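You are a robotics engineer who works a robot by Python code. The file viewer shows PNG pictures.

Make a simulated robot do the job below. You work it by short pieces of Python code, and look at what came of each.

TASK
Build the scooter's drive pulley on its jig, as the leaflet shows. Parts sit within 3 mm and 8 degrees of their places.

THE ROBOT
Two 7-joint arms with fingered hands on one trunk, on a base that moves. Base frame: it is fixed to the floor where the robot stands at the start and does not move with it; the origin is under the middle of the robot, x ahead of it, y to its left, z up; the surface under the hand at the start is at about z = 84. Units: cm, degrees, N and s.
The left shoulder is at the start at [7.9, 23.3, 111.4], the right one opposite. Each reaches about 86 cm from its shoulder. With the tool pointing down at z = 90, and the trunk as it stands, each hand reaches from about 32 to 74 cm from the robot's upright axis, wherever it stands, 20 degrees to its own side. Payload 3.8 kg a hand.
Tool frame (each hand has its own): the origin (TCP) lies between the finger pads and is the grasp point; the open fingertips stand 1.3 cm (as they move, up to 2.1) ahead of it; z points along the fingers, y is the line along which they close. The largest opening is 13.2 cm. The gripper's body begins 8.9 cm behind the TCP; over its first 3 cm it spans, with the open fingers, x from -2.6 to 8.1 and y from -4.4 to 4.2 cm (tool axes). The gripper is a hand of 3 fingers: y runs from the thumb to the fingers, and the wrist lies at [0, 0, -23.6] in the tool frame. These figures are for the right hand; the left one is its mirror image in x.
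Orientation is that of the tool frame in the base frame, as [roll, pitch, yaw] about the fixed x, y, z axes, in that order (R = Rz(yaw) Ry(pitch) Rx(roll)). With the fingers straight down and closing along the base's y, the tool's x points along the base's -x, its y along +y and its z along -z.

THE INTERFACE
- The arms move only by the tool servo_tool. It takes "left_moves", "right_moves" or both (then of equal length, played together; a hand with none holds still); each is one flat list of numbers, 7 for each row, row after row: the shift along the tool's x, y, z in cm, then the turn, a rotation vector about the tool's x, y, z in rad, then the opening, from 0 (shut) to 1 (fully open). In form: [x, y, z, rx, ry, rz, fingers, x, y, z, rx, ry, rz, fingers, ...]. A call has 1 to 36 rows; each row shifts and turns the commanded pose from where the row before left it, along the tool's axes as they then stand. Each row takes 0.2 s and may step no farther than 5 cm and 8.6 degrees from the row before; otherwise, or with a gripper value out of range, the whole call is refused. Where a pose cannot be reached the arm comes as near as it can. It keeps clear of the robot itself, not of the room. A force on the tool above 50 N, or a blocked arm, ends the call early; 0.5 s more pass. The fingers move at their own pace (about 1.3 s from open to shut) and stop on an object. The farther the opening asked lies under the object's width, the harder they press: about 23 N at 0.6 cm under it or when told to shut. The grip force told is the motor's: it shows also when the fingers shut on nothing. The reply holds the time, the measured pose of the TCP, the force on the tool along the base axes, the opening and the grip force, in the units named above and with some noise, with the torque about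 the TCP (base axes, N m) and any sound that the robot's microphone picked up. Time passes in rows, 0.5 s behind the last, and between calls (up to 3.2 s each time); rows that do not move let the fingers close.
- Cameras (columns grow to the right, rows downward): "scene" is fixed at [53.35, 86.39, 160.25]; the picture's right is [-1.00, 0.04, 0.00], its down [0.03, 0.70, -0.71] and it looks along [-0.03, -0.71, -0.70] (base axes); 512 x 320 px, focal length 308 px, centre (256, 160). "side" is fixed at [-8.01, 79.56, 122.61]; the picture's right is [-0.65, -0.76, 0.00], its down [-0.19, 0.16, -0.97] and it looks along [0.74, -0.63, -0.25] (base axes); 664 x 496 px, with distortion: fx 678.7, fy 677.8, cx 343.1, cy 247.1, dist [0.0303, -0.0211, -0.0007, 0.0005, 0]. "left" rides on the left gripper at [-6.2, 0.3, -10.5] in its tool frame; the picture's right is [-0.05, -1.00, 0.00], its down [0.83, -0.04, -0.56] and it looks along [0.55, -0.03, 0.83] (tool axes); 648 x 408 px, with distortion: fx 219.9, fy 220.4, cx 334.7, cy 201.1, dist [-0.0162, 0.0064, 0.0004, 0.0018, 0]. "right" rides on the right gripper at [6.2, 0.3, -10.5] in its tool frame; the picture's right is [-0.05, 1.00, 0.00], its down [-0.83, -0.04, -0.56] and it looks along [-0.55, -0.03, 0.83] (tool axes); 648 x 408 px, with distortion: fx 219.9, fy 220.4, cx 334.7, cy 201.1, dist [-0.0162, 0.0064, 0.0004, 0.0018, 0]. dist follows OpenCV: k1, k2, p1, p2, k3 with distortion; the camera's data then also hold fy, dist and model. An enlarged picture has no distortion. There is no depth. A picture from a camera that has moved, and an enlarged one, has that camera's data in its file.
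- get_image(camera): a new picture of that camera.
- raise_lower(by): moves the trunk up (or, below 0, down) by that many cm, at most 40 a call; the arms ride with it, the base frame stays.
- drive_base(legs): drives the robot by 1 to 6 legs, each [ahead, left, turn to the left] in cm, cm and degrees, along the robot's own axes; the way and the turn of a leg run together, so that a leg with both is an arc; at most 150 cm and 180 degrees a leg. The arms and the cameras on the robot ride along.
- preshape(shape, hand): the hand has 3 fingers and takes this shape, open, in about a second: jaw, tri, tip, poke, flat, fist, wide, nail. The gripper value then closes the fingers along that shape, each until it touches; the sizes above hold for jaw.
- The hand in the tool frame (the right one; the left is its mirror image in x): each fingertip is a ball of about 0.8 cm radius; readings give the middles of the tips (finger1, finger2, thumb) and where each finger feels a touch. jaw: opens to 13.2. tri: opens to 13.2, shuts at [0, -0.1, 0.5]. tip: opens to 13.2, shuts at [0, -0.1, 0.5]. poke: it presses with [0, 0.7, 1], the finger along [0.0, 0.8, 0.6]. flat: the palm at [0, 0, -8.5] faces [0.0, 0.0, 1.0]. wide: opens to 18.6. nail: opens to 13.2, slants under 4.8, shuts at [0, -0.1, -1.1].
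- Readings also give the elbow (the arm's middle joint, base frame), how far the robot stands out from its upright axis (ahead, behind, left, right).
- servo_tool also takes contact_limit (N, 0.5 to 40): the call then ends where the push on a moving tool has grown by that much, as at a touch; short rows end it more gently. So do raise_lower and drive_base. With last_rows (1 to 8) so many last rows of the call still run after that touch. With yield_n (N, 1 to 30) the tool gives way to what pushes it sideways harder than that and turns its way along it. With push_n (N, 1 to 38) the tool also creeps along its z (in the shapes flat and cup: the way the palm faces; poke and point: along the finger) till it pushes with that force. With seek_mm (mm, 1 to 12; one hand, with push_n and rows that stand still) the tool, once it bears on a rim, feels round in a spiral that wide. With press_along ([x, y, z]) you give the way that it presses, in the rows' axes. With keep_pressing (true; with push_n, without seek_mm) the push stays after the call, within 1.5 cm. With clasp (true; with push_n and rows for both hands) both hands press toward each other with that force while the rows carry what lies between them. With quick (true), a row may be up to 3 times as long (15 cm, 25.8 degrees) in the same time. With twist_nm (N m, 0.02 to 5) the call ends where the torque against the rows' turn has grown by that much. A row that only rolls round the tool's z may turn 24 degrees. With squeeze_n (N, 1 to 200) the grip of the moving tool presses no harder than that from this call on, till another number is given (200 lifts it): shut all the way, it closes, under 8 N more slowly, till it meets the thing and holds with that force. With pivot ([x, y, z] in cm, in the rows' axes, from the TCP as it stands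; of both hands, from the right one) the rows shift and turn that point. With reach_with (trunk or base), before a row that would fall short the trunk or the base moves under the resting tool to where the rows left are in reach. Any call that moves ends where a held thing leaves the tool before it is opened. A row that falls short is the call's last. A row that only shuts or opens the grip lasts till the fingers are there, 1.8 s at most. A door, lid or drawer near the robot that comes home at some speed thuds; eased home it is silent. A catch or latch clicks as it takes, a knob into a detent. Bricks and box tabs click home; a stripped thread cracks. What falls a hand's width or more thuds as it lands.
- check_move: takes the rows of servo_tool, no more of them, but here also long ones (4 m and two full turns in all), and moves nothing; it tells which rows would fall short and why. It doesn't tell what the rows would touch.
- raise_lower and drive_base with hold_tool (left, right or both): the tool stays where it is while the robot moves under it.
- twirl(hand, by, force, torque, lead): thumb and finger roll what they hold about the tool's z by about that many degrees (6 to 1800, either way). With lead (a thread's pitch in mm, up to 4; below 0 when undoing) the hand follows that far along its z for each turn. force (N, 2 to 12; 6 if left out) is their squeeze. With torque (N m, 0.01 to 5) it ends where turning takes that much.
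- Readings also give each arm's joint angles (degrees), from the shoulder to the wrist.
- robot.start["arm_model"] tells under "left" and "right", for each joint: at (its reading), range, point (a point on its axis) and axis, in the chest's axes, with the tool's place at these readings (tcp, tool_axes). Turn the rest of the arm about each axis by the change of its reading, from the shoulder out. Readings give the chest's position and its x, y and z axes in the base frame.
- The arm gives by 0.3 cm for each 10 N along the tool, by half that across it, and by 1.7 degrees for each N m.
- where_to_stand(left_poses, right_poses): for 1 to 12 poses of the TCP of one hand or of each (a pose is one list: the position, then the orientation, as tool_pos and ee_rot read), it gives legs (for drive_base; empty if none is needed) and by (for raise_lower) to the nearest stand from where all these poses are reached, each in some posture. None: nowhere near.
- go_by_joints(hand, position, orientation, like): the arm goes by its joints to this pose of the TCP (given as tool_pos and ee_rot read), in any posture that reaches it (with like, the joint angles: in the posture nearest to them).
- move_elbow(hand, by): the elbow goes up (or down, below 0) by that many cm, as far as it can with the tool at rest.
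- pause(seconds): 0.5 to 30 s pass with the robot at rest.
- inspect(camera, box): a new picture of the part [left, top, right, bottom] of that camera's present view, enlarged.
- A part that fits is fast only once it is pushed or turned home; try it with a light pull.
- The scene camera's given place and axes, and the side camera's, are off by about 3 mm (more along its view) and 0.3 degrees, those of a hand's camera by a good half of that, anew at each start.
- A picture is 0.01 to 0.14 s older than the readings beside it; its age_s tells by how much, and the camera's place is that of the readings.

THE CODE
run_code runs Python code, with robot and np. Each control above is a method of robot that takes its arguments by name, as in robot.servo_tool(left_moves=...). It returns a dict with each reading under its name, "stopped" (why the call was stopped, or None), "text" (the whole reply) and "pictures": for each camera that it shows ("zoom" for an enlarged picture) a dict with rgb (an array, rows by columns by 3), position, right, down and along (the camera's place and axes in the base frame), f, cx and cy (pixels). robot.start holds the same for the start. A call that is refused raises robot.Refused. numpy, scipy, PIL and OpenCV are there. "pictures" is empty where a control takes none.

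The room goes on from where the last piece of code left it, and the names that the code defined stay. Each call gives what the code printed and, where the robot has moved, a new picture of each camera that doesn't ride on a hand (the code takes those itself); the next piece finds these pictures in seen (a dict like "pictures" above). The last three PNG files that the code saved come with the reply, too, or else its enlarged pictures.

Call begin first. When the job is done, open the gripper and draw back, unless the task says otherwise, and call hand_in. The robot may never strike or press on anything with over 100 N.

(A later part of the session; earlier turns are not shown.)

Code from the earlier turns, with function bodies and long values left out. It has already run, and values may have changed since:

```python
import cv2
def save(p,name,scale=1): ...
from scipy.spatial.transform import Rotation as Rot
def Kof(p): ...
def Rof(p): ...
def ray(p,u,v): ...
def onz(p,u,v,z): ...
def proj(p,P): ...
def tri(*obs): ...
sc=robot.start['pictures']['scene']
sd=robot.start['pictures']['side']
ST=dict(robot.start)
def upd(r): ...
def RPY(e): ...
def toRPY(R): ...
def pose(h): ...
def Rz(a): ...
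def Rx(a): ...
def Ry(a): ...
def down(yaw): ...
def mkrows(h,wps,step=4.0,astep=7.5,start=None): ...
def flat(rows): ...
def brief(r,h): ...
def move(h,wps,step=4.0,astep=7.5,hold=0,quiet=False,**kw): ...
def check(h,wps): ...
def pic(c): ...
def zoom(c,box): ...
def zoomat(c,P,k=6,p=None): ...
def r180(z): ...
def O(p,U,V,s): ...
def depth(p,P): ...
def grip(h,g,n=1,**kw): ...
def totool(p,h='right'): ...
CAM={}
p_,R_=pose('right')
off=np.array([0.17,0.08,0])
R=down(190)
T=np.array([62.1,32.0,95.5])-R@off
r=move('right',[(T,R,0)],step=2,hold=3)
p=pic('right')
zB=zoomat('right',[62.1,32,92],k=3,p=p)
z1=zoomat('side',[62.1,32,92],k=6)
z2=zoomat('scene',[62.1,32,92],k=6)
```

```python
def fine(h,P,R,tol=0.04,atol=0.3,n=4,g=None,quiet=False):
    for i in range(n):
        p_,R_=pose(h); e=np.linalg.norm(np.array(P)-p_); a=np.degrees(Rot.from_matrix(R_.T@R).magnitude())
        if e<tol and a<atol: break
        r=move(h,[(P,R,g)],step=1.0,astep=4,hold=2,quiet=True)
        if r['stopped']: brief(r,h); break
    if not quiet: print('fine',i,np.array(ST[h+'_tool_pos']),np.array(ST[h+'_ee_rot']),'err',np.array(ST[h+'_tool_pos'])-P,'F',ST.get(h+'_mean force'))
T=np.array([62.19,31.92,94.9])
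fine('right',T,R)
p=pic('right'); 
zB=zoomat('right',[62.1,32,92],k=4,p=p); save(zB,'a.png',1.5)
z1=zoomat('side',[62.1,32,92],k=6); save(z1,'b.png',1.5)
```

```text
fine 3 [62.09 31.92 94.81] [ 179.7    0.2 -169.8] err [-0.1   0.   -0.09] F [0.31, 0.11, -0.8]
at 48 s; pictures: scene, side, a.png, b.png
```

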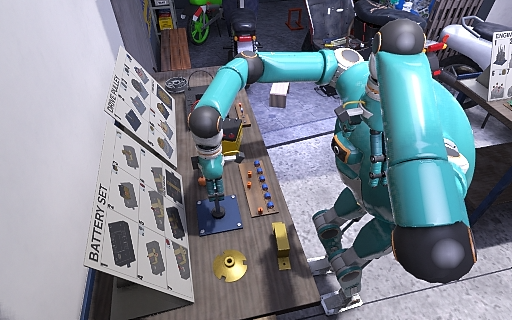

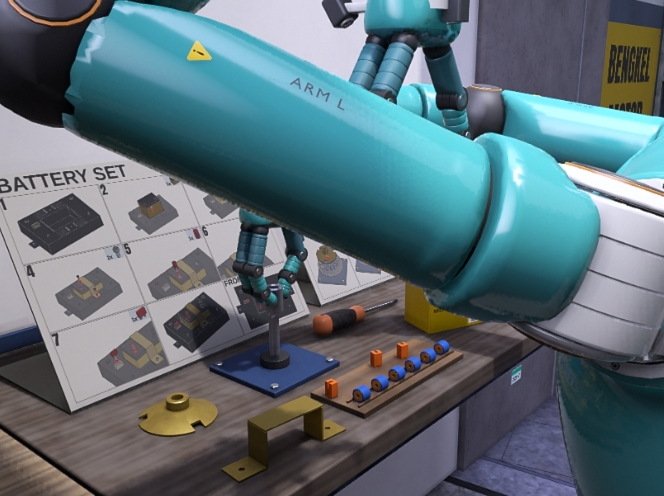

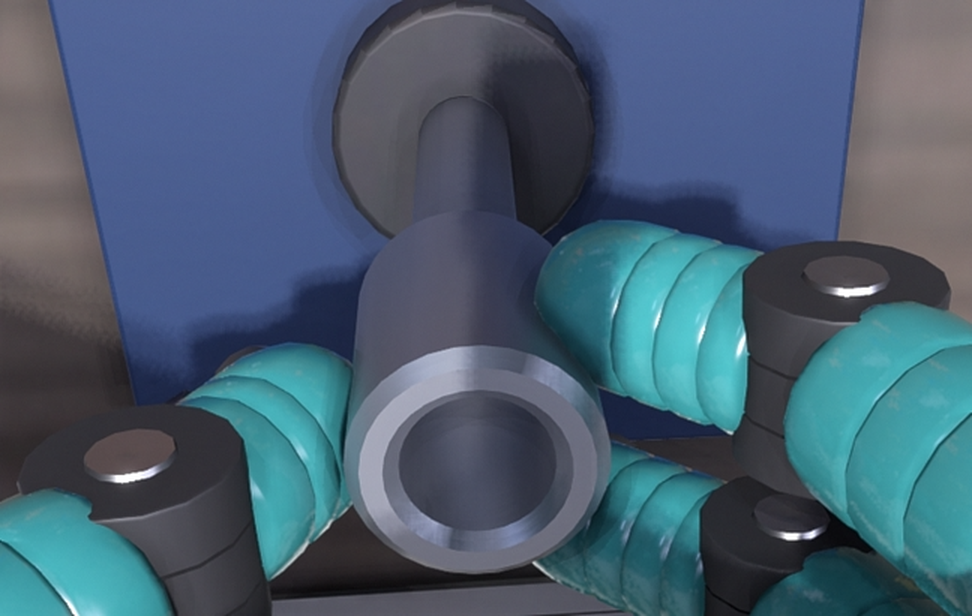

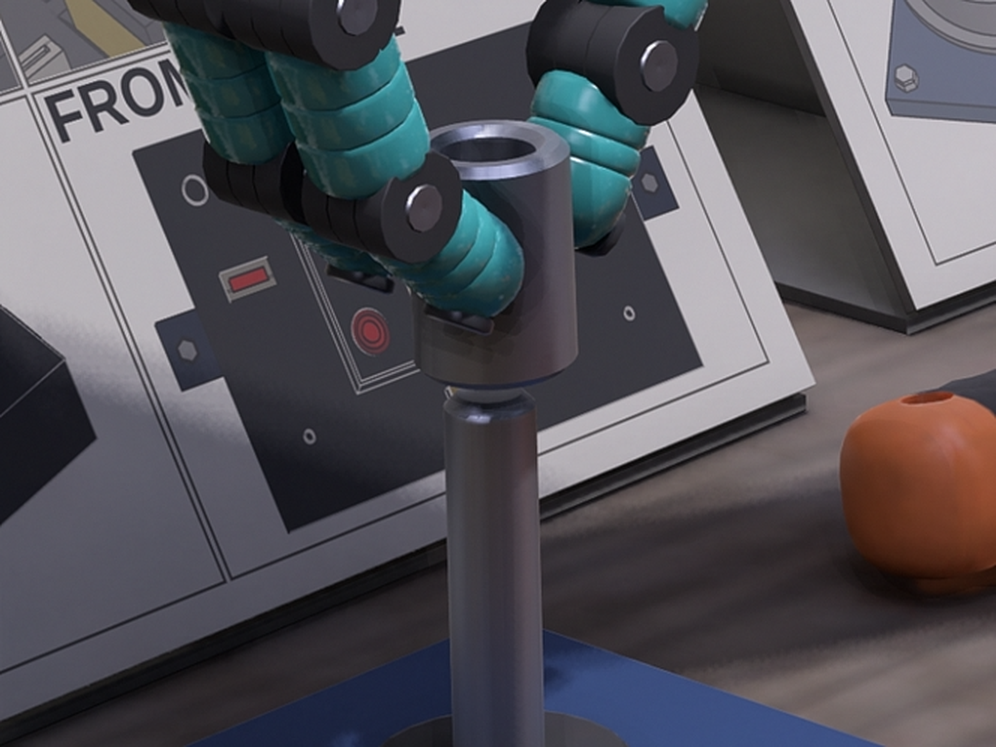

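```python
r=move('right',[([62.18,31.93,92.5],R,0)],step=0.5,contact_limit=5)
if not r['stopped']:
    r=move('right',[([62.18,31.93,88.3],R,0)],step=0.5,contact_limit=5)
print(r['right_fingertips'],r['right_touch'])
p=pic('right'); 
zB=zoomat('right',[62.1,32,89],k=3,p=p); save(zB,'a.png',1.5)
z1=zoomat('side',[62.1,32,89],k=6); save(z1,'b.png',1.5)
```

```text
t=49.8 right pos [62.23 31.8  92.46] rot [-179.7   -0.1 -169.8] F [-0.3  0.6 -1.3] w 1.53 grip 11.8 | stopped: None
   >> right joints allow a turn about the tool's z of: [200.0, -140.0]
t=51.9 right pos [62.17 31.85 88.47] rot [ 179.7    0.1 -170.1] F [ 0.8 -1.6  2.4] w 1.57 grip 12.2 | stopped: None
   >> right joints allow a turn about the tool's z of: [190.0, -150.0]
[[1.26, 1.5, 0.52], [-1.2, 1.23, 0.5], [-0.02, -1.67, 0.41]] [[0.72, 0.96, 0.47], [-0.72, 0.87, 0.48], [0.05, -1.16, 0.46]]
at 52 s; pictures: scene, side, a.png, b.png
```

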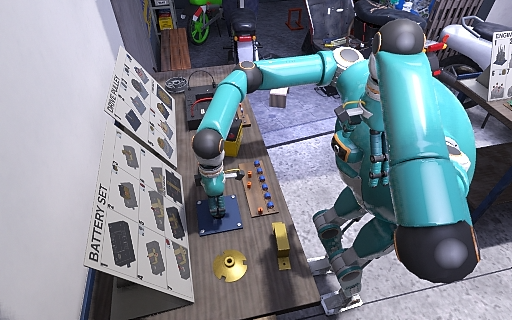

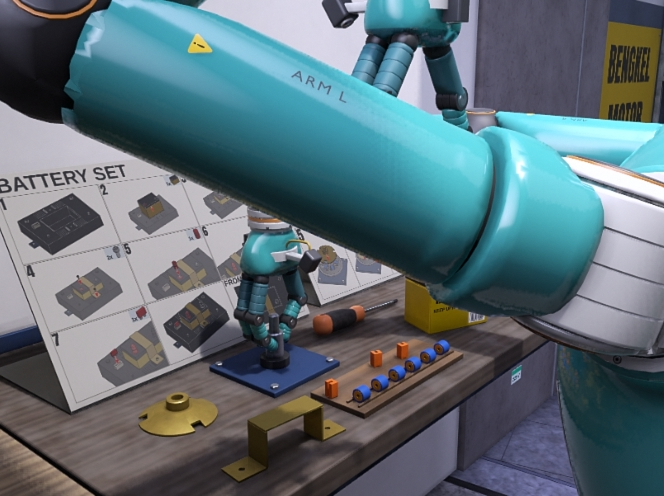

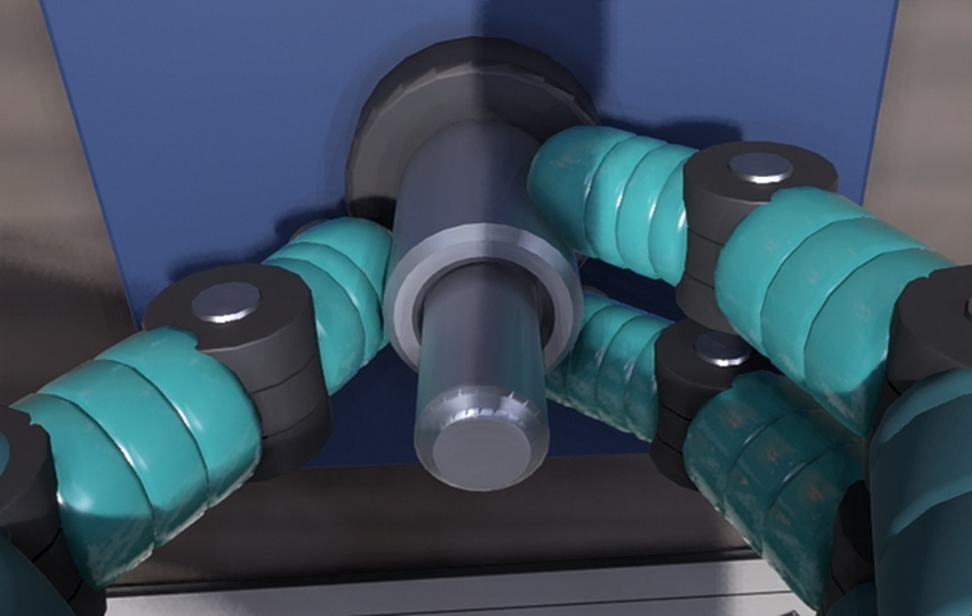

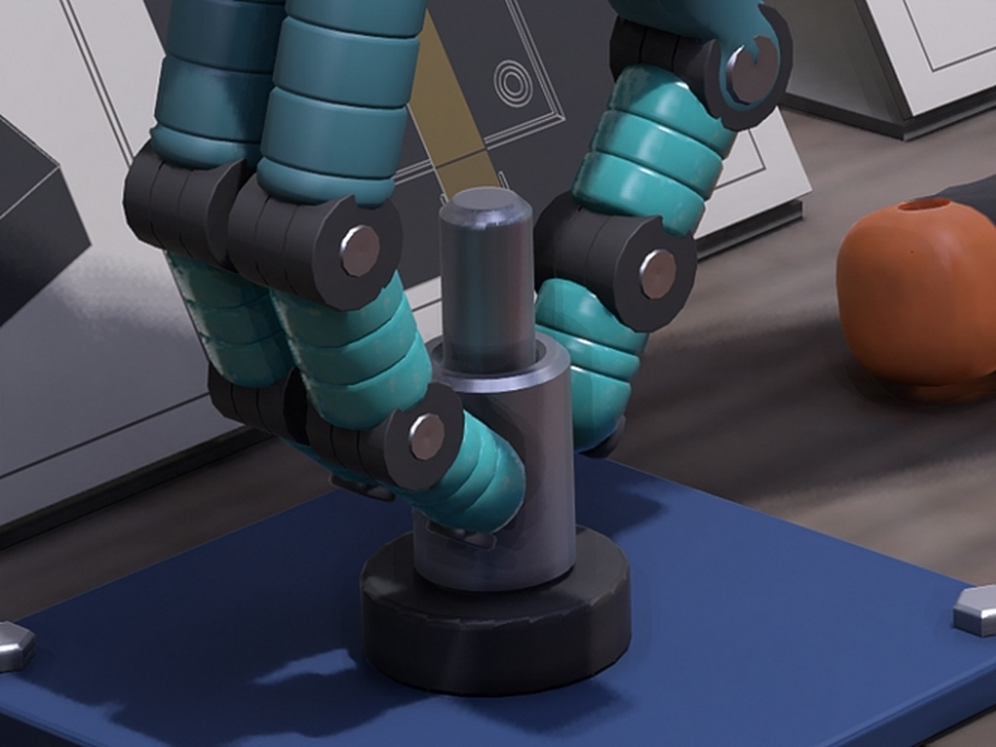

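```python
r=grip('right',0.4,n=3)
r=move('right',[([62.2,31.9,97],R,0.4)],step=2)
r=move('right',[([62.2,31.9,98],R,1.0)],step=2,hold=3)
z1=zoomat('side',[62.1,32,88],k=6); save(z1,'a.png',1.5); zsJ=z1
CAL=[]
def calshot():
    r=upd(robot.pause(seconds=0.8)); p=pic('right'); z=zoomat('right',[62.1,32,88],k=2,p=p)
    CAL.append(dict(z=z,p=p,pose=pose('right')))
calshot()
for P,yaw in [([60,32,97],235),([61,31,97],280),([61,33,97],145),([62,32,97],100)]:
    r=move('right',[(P,down(yaw),1.0)]); calshot()
save(np.vstack([np.hstack([c['z']['rgb'] for c in CAL[:2]]),np.hstack([c['z']['rgb'] for c in CAL[2:4]])]),'b.png')
save(CAL[4]['z'],'c.png')
```

```text
t=54.5 right pos [62.16 31.86 88.48] rot [ 179.6    0.1 -170. ] F [ 0.8 -0.6 -0.1] w 5.28 grip 0.0 | stopped: None
   >> right joints allow a turn about the tool's z of: [190.0, -140.0]
{'right_fingertips': [[1.19, 3.42, 0.53], [-1.16, 3.47, 0.58], [0.04, -3.47, 0.41]]}
t=56.0 right pos [62.04 31.97 96.95] rot [-179.8    0.  -170.5] F [-0.9 -0.8  1.3] w 5.28 grip 0.0 | stopped: None
   >> right joints allow a turn about the tool's z of: [200.0, -140.0]
t=57.2 right pos [62.34 31.87 98.04] rot [-180.    0. -170.] F [0.1 0.1 0.4] w 13.12 grip 0.0 | stopped: None
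   >> right joints allow a turn about the tool's z of: [200.0, -140.0]
t=59.7 right pos [59.97 32.03 96.99] rot [ 179.9   -0.2 -124.8] F [-0.2 -0.4  0.4] w 13.12 grip 0.2 | stopped: None
   >> right joints allow a turn about the tool's z of: [240.0, -100.0]
t=62.0 right pos [61.12 31.06 96.93] rot [-180.    -0.2  -79.9] F [ 0.1 -0.2 -0.3] w 13.12 grip 0.1 | stopped: None
   >> right joints allow a turn about the tool's z of: [310.0, -60.0]
t=66.9 right pos [60.81 33.13 97.01] rot [179.9  -0.2 144.8] F [-1.1 -0.5  0.5] w 13.12 grip 0.2 | stopped: None
   >> right joints allow a turn about the tool's z of: [150.0, -190.0]
t=69.6 right pos [62.1  31.86 97.12] rot [-179.6   -0.1   99.9] F [-0.5  0.6  0.2] w 13.12 grip 0.0 | stopped: None
   >> right joints allow a turn about the tool's z of: [110.0, -230.0]
at 70 s; pictures: scene, side, a.png, b.png, c.png
```

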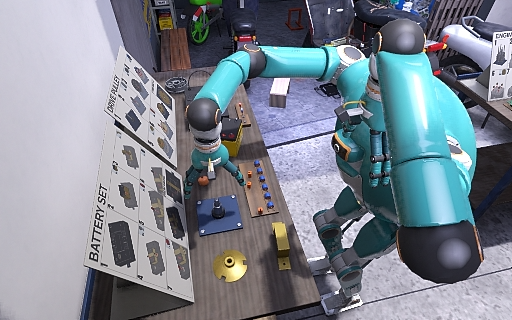

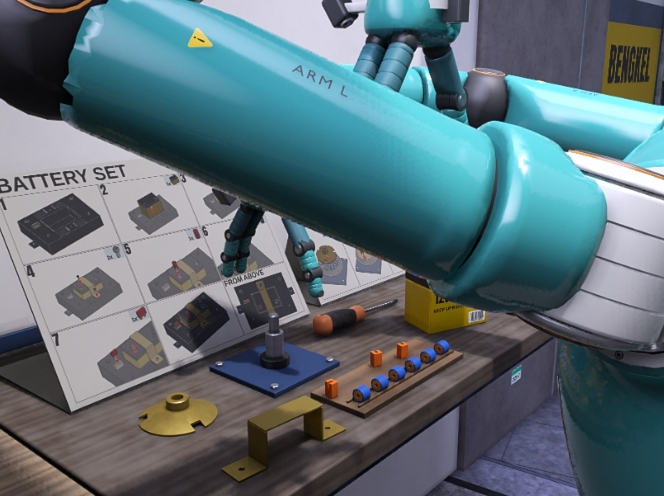

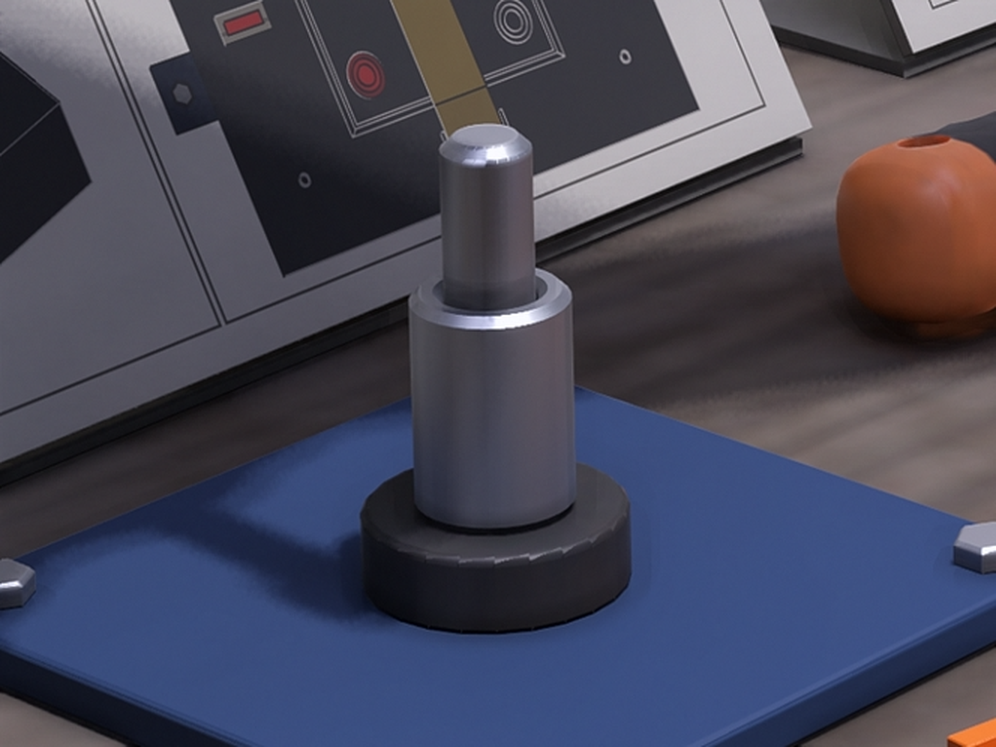

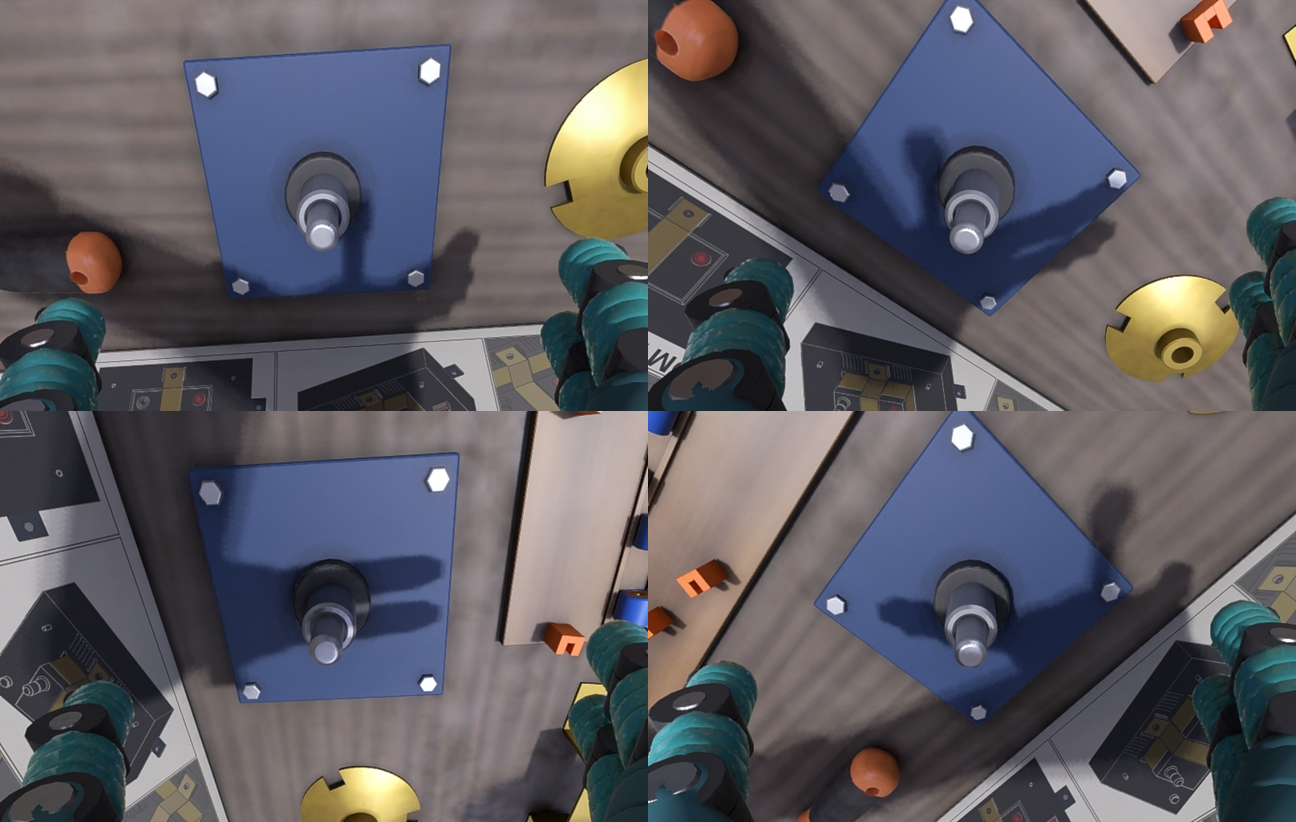

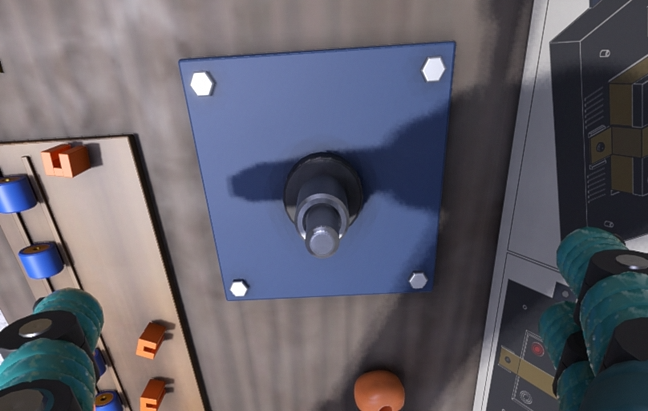

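```python
from scipy.optimize import least_squares
picks=[dict(FR=(206,84),FL=(430,71),BR=(241,286),BL=(416,278),S=(321,236)),
dict(FR=(314,19),FL=(469,179),BR=(191,193),BL=(341,303),S=(318,239)),
dict(BR=(210,82),FR=(438,68),BL=(252,281),FL=(428,273),S=(325,240)),
dict(FL=(314,26),FR=(188,195),BL=(462,181),BR=(331,302),S=(321,242)),
dict(FL=(202,83),BL=(434,69),FR=(239,289),BR=(418,281),S=(322,243))]
tiles=[]
for c,pk in zip(CAL,picks):
    row=[]
    for n in ['FR','FL','BR','BL','S']:
        u,v=pk[n]; M=np.array([[1/6,0,u-(120-0.5)/6],[0,1/6,v-(120-0.5)/6]])
        t=cv2.warpAffine(c['z']['rgb'],M,(240,240),flags=cv2.INTER_CUBIC|cv2.WARP_INVERSE_MAP)
        cv2.drawMarker(t,(120,120),(255,0,0),cv2.MARKER_CROSS,14,1); row.append(t)
    tiles.append(np.hstack(row))
save(np.vstack(tiles),'a.png')
print({k:v for k,v in CAL[0]['z'].items() if k!='rgb'})
for c in CAL:
    p_,R_=c['pose']; print(R_.T@(c['z']['position']-p_), np.degrees(Rot.from_matrix(CAM['right'][1].T@R_.T@Rof(c['z'])).as_rotvec()))
```

```text
{'position': array([ 56.15,  31.29, 108.5 ]), 'right': array([-0.12,  0.99, -0.  ]), 'down': array([0.83, 0.1 , 0.55]), 'along': array([ 0.55,  0.07, -0.83]), 'f': 435.1, 'cx': 325.1, 'cy': 343.7, 'age_s': 0.042}
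[  6.2    0.5  -10.47] [ 0.14 -0.04 -0.16]
[  6.13   0.42 -10.4 ] [0.11 0.05 0.06]
[  6.02   0.47 -10.44] [ 0.24  0.13 -0.1 ]
[  6.11   0.36 -10.44] [ 0.16 -0.03 -0.07]
[  6.27   0.23 -10.41] [0.05 0.11 0.04]
at 70 s; pictures: a.png
```

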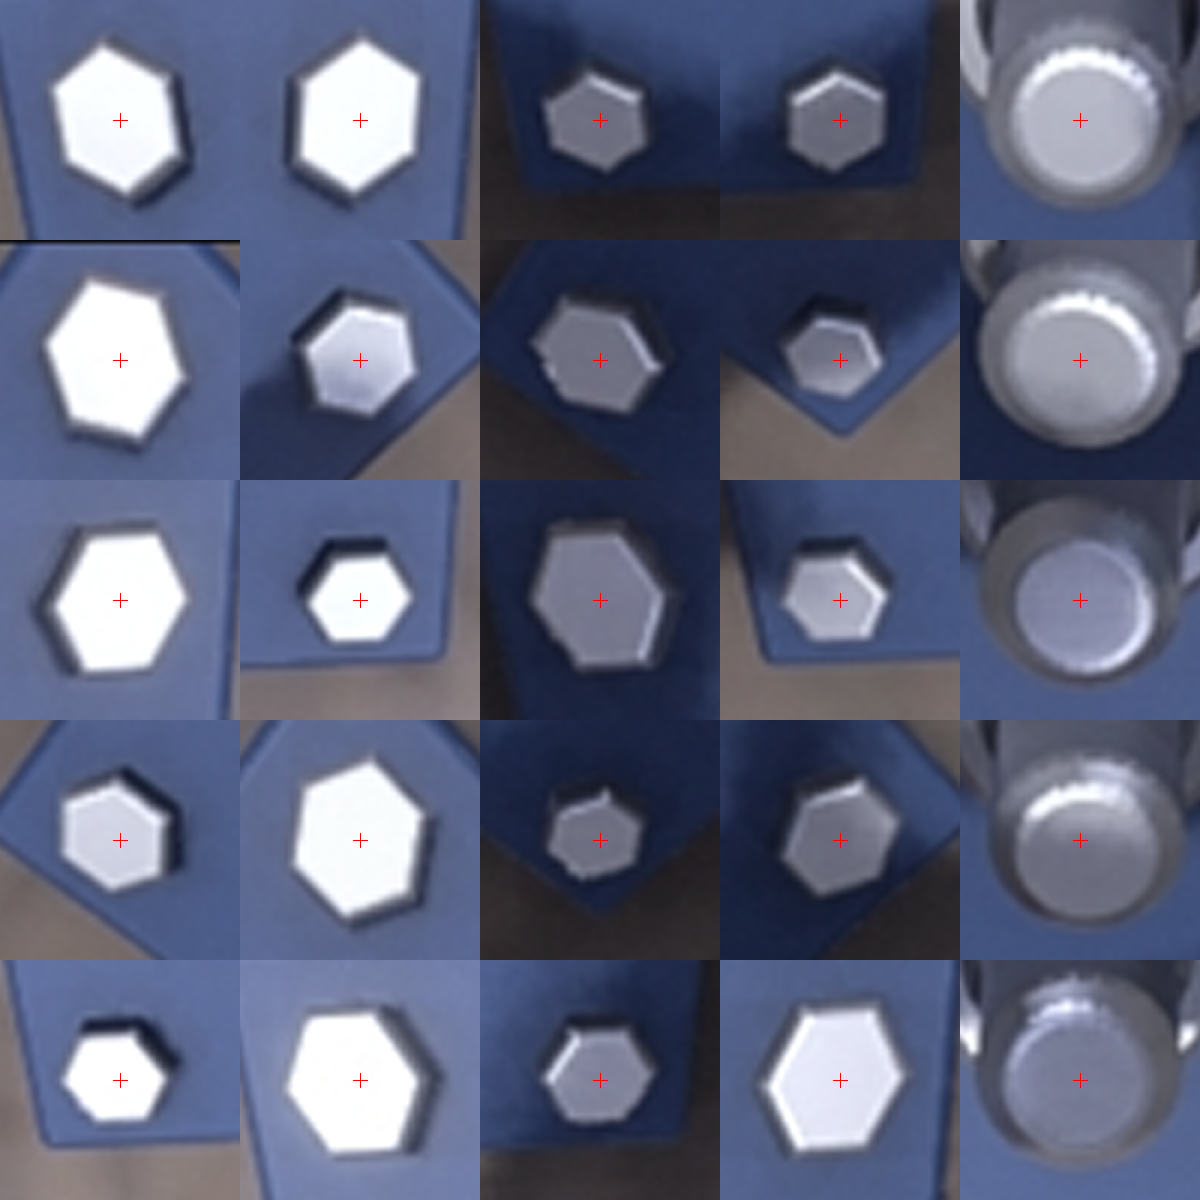

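```python
def withpose(p,pos,R):
    q=dict(p); q['position']=pos; q['right'],q['down'],q['along']=R[:,0],R[:,1],R[:,2]; return q
def orth(R):
    U,S_,Vt=np.linalg.svd(R); return U@Vt
def corr(p,x):
    R=orth(Rof(p)); return withpose(p,np.array(p['position'])+R@x[:3],R@Rot.from_rotvec(np.radians(x[3:6])).as_matrix())
names=['FR','FL','BR','BL','S']
X0=np.array([[57.88,26.02,85.19],[56.06,36.28,85.19],[68.1,27.8,85.19],[66.33,38.04,85.15],[62.12,32.03,91.78]])
def resid(x,mode):
    X=x[6:].reshape(-1,3); out=[]
    for c,pk in zip(CAL,picks):
        z=c['z']
        if mode=='B':
            p_,R_=c['pose']; z=withpose(z,p_+R_@CAM['right'][0],R_@CAM['right'][1])
        q=corr(z,x[:6]); uv=proj(q,X); out+=list((uv-np.array([pk[n] for n in names])).ravel())
    out+=list(x[:3]/0.2)+list(x[3:6]/0.2)
    return np.array(out)
for mode in 'AB':
    s=least_squares(resid,np.r_[np.zeros(6),X0.ravel()],args=(mode,)); print(mode,'rms',np.sqrt(np.mean(s.fun[:-6]**2)),np.round(s.x[:6],3)); print(s.x[6:].reshape(-1,3)); print(s.fun[:-6].reshape(5,10))
```

```text
A rms 0.5717107810249108 [ 0.04 -0.17 -0.1   0.07 -0.06 -0.02]
[[57.77 25.86 84.92]
 [55.97 36.12 84.85]
 [67.97 27.69 85.03]
 [66.17 37.92 84.95]
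 [61.97 31.87 91.48]]
[[-0.02 -0.04  0.45 -0.52  0.33  0.06  0.38 -0.34  0.93 -1.06]
 [-0.29  0.44  0.88  0.23  0.61  0.45  0.23 -0.01  0.78  0.13]
 [-0.16 -0.02 -0.86 -0.23 -0.42 -0.39 -1.48  0.01 -0.76 -0.69]
 [-0.98 -0.47  0.09 -0.42 -0.91 -0.07  0.37 -0.49  0.05  1.23]
 [ 0.33 -0.14  0.76  1.09  0.05  0.03 -0.61  0.62 -0.13  0.19]]
B rms 0.7713195696060933 [ 0.17 -0.32 -0.2   0.09 -0.04  0.03]
[[57.73 25.64 84.2 ]
 [55.88 36.23 84.13]
 [68.28 27.5  84.32]
 [66.44 38.07 84.27]
 [62.09 31.82 90.96]]
[[-0.15  0.82  0.66 -0.04  0.37  1.19  0.55  0.45  1.34  0.3 ]
 [ 0.02  0.52  0.68  0.14  0.6   0.08 -0.12 -0.33  0.47 -0.48]
 [ 0.65 -0.48  0.09 -0.85  0.1  -0.54 -0.58 -0.3   0.31 -1.12]
 [-1.07  0.39 -0.37  1.02 -1.16  0.59 -0.3   0.76 -0.14  2.64]
 [-0.2  -1.49 -0.01 -0.55 -0.22 -0.95 -0.91 -0.69 -0.87 -1.44]]
at 70 s; pictures: none, as the robot has not moved
```

```python
s=least_squares(resid,np.r_[np.zeros(6),X0.ravel()],args=('A',))
CC={'right':s.x[:6],'left':np.zeros(6),'side':np.zeros(6),'scene':np.zeros(6)}; JP=s.x[6:].reshape(-1,3)
print('jig centre',JP[:4].mean(0))
def pic(c):
    p=robot.get_image(camera=c)['pictures'][c]; q=corr(p,CC[c]); q['raw']=(np.array(p['position']),orth(Rof(p))); return q
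def zoom(c,box):
    p=robot.inspect(camera=c,box=[int(round(b)) for b in box])['pictures']['zoom']; q=corr(p,CC[c]); q['raw']=(np.array(p['position']),orth(Rof(p))); return q
print('stool',onz(sc,271,106,0),onz(sc,286,107,0),'scooter',onz(sc,246,88,0),onz(sc,330,97,0),'bench',onz(sc,190,68,45))
r=move('right',[([58,25,104],down(150),1.0),([50,10,108],down(190),1.0)])
print(r['stands out'])
p=pic('right'); save(r180(p),'a.png',1.5)
```

```text
jig centre [61.97 31.9  84.94]
stool [  29.63 -145.71    0.  ] [  16.25 -143.56    0.  ] scooter [  51.61 -177.22    0.  ] [ -26.86 -157.95    0.  ] bench [  94.5  -133.87   45.  ]
t=73.4 right pos [ 49.95  10.03 107.66] rot [ 179.8    0.3 -170.1] F [ 0.3 -0.1  0.1] w 13.12 grip 0.1 | stopped: None
   >> right joints allow a turn about the tool's z of: [190.0, -160.0]
[42.7, 28.0, 52.1, 49.3]
at 73 s; pictures: scene, side, a.png
```

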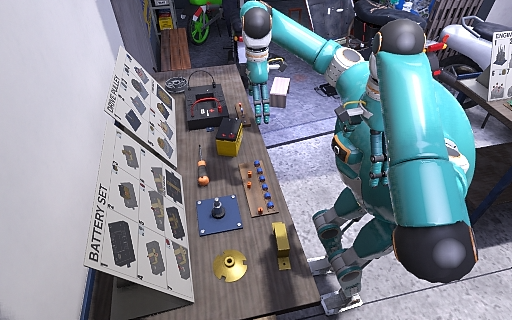

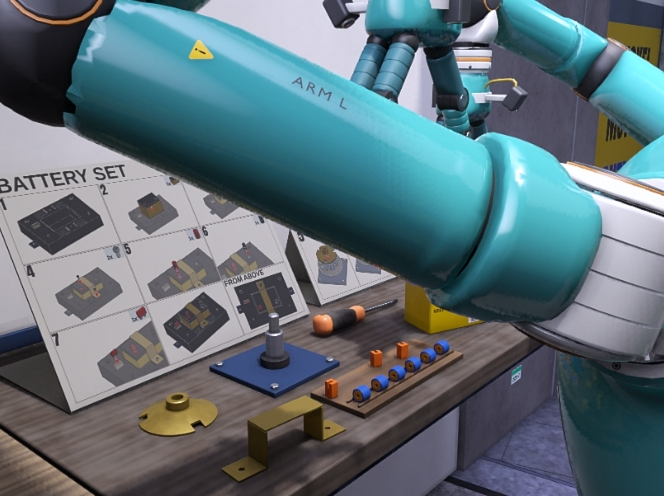

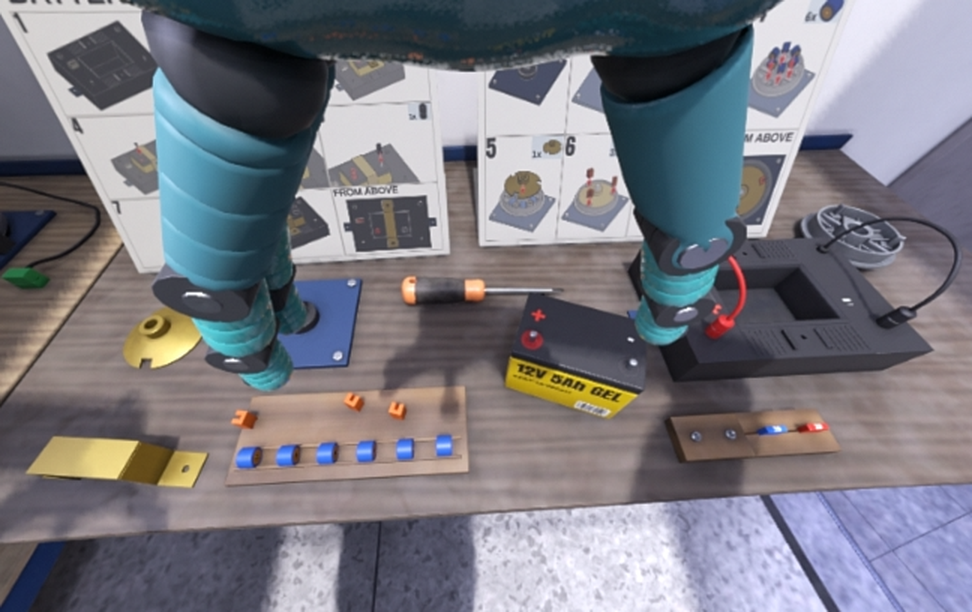

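```python
print('cable top',tri((sc,201,70.8),(sd,507,206.5)))
r=upd(robot.drive_base(legs=[[0,-50,0],[7,0,0]])); brief(r,'right'); print(r['robot x, y, heading'],r['stands out'])
p=pic('right'); save(r180(p),'a.png',1.5)
zP0=zoomat('right',[83,-40,86],k=4,p=p); save(zP0,'b.png',1.5)
```

```text
cable top (array([ 71.11, -30.1 ,  97.36]), [0.58, 0.58])
t=79.2 right pos [ 65.44 -38.75 107.69] rot [-179.9    0.2 -170.5] F [0.1 0.9 0. ] w 13.12 grip 0.0 | stopped: None
[25.03, -30.51, 9.5] [42.9, 28.0, 52.1, 49.2]
at 79 s; pictures: scene, side, a.png, b.png
```

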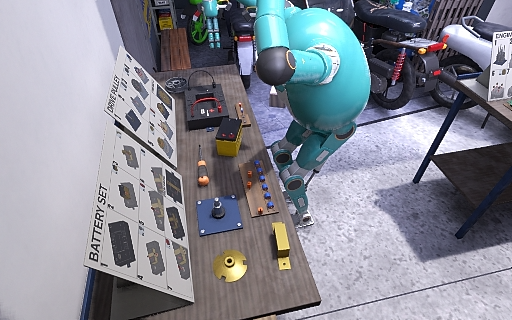

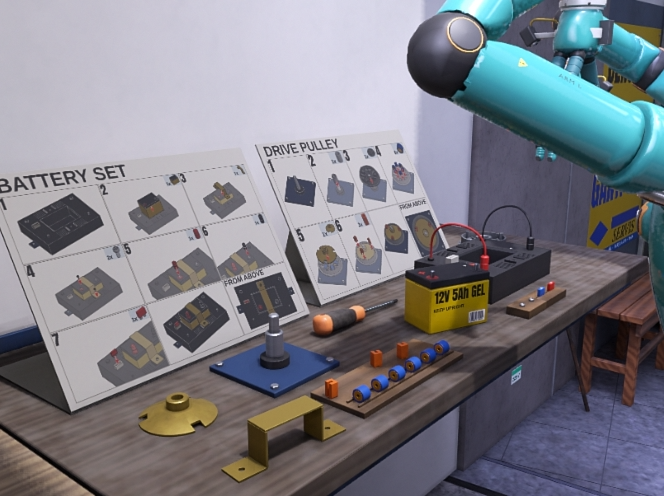

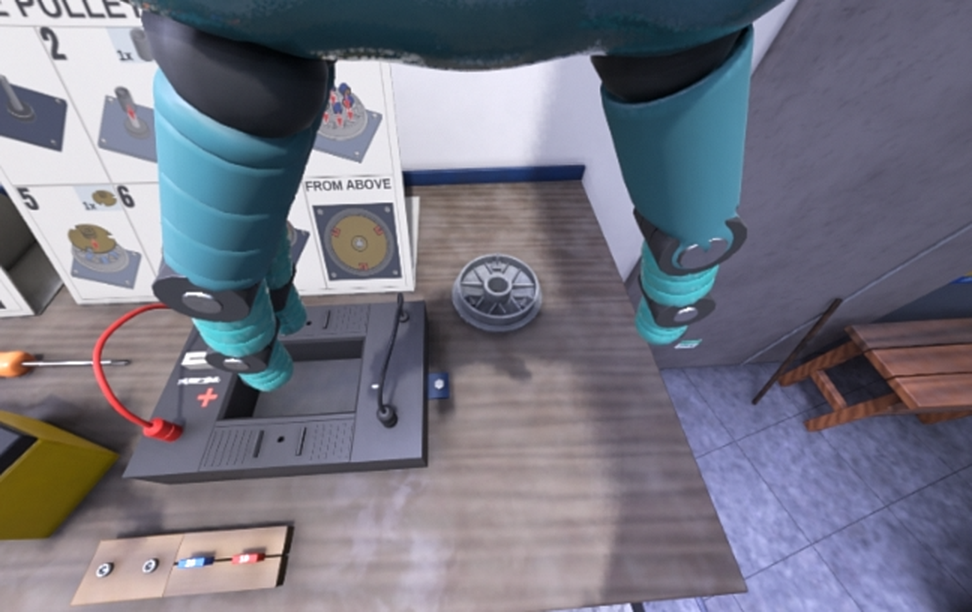

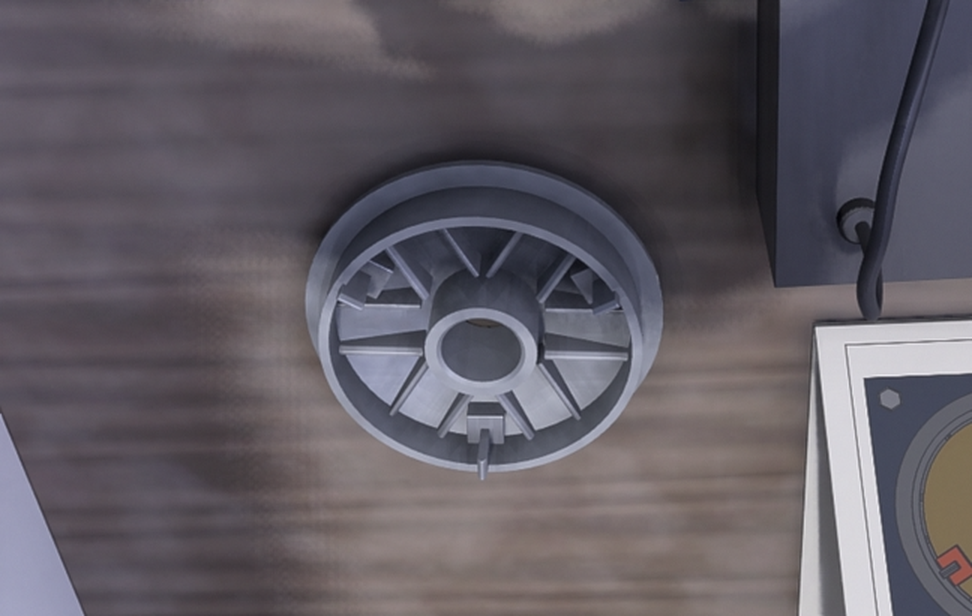

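```python
print(onz(zP0,481/1.5,351/1.5,87.2))
print('leaflet corner',onz(zP0,815/1.5,323/1.5,84.3),'box corner',onz(zP0,778/1.5,287/1.5,88.5),'cable root',onz(zP0,857/1.5,225/1.5,89))
r=move('right',[([81,-42,104],down(190),1.0),([82,-42,97],down(190),1.0)],hold=3)
p=pic('right'); save(r180(p),'a.png',1.5)
zP1=zoomat('right',[82.5,-40.5,86],k=2.8,p=p); save(zP1,'b.png',2)
```

```text
[ 83.74 -40.04  87.2 ]
leaflet corner [ 83.69 -29.47  84.3 ] box corner [ 79.52 -31.96  88.5 ] cable root [ 76.97 -30.39  89.  ]
t=81.3 right pos [ 81.79 -42.06  97.11] rot [-180.    -0.2 -170. ] F [ 0.1  0.  -0.4] w 13.12 grip 0.1 | stopped: None
   >> right joints allow a turn about the tool's z of: [210.0, -130.0]
at 81 s; pictures: scene, side, a.png, b.png
```

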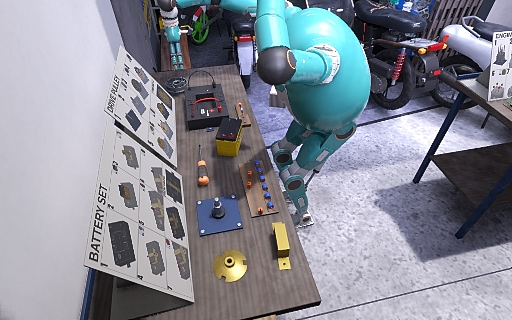

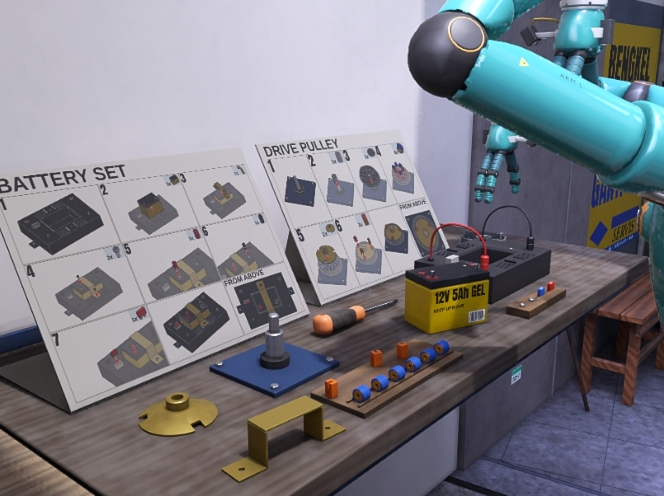

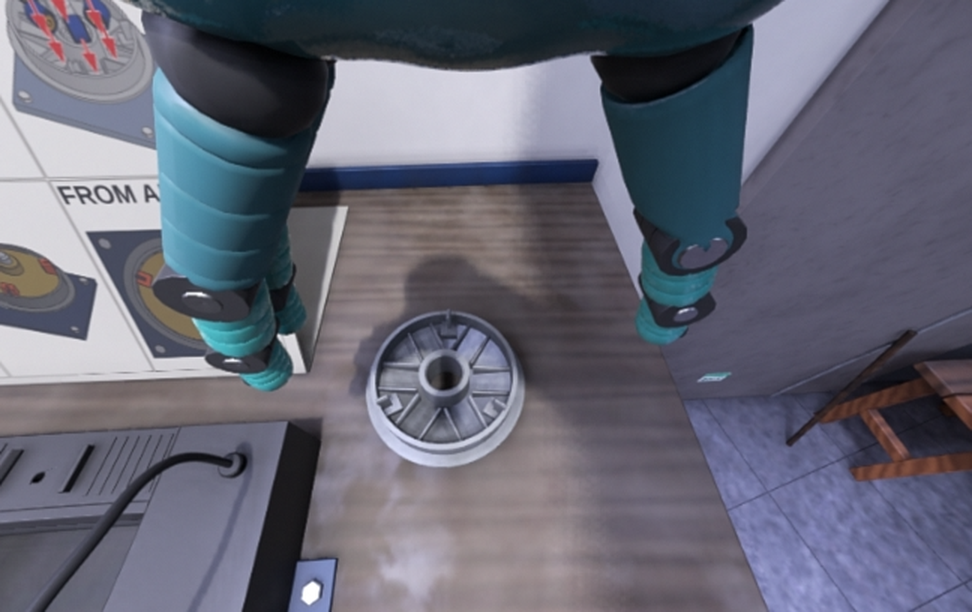

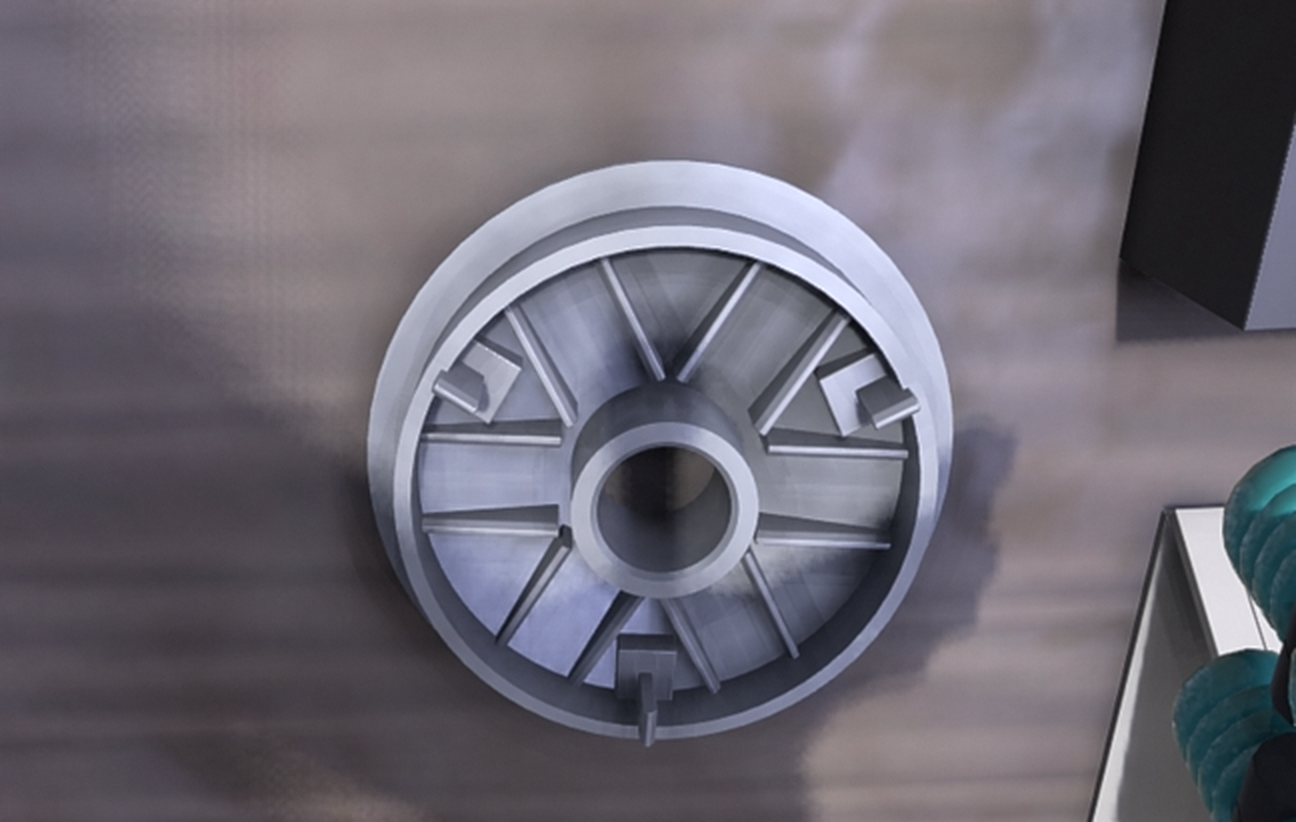

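```python
r=move('right',[([80,-46,96],down(235),1.0)],hold=3)
p=pic('right'); zP2=zoomat('right',[83.7,-40,86],k=3.2,p=p); save(zP2,'a.png',2)
r=move('right',[([83.7,-41,97],down(190),1.0),([83.7,-40.2,95],down(160),0.87)],hold=3)
p=pic('right'); zP3=zoomat('right',[83.7,-40,86],k=2.4,p=p); save(zP3,'b.png',2)
```

```text
t=83.4 right pos [ 80.16 -46.06  95.96] rot [-180.     0.4 -124.9] F [ 0.  -0.3  0.7] w 13.12 grip 0.0 | stopped: None
   >> right joints allow a turn about the tool's z of: [260.0, -80.0]
t=86.5 right pos [ 83.68 -40.09  94.99] rot [-179.6    0.1  159.6] F [ 0.5 -0.5 -1.2] w 11.43 grip 0.0 | stopped: None
   >> right joints allow a turn about the tool's z of: [180.0, -160.0]
at 87 s; pictures: scene, side, a.png, b.png
```

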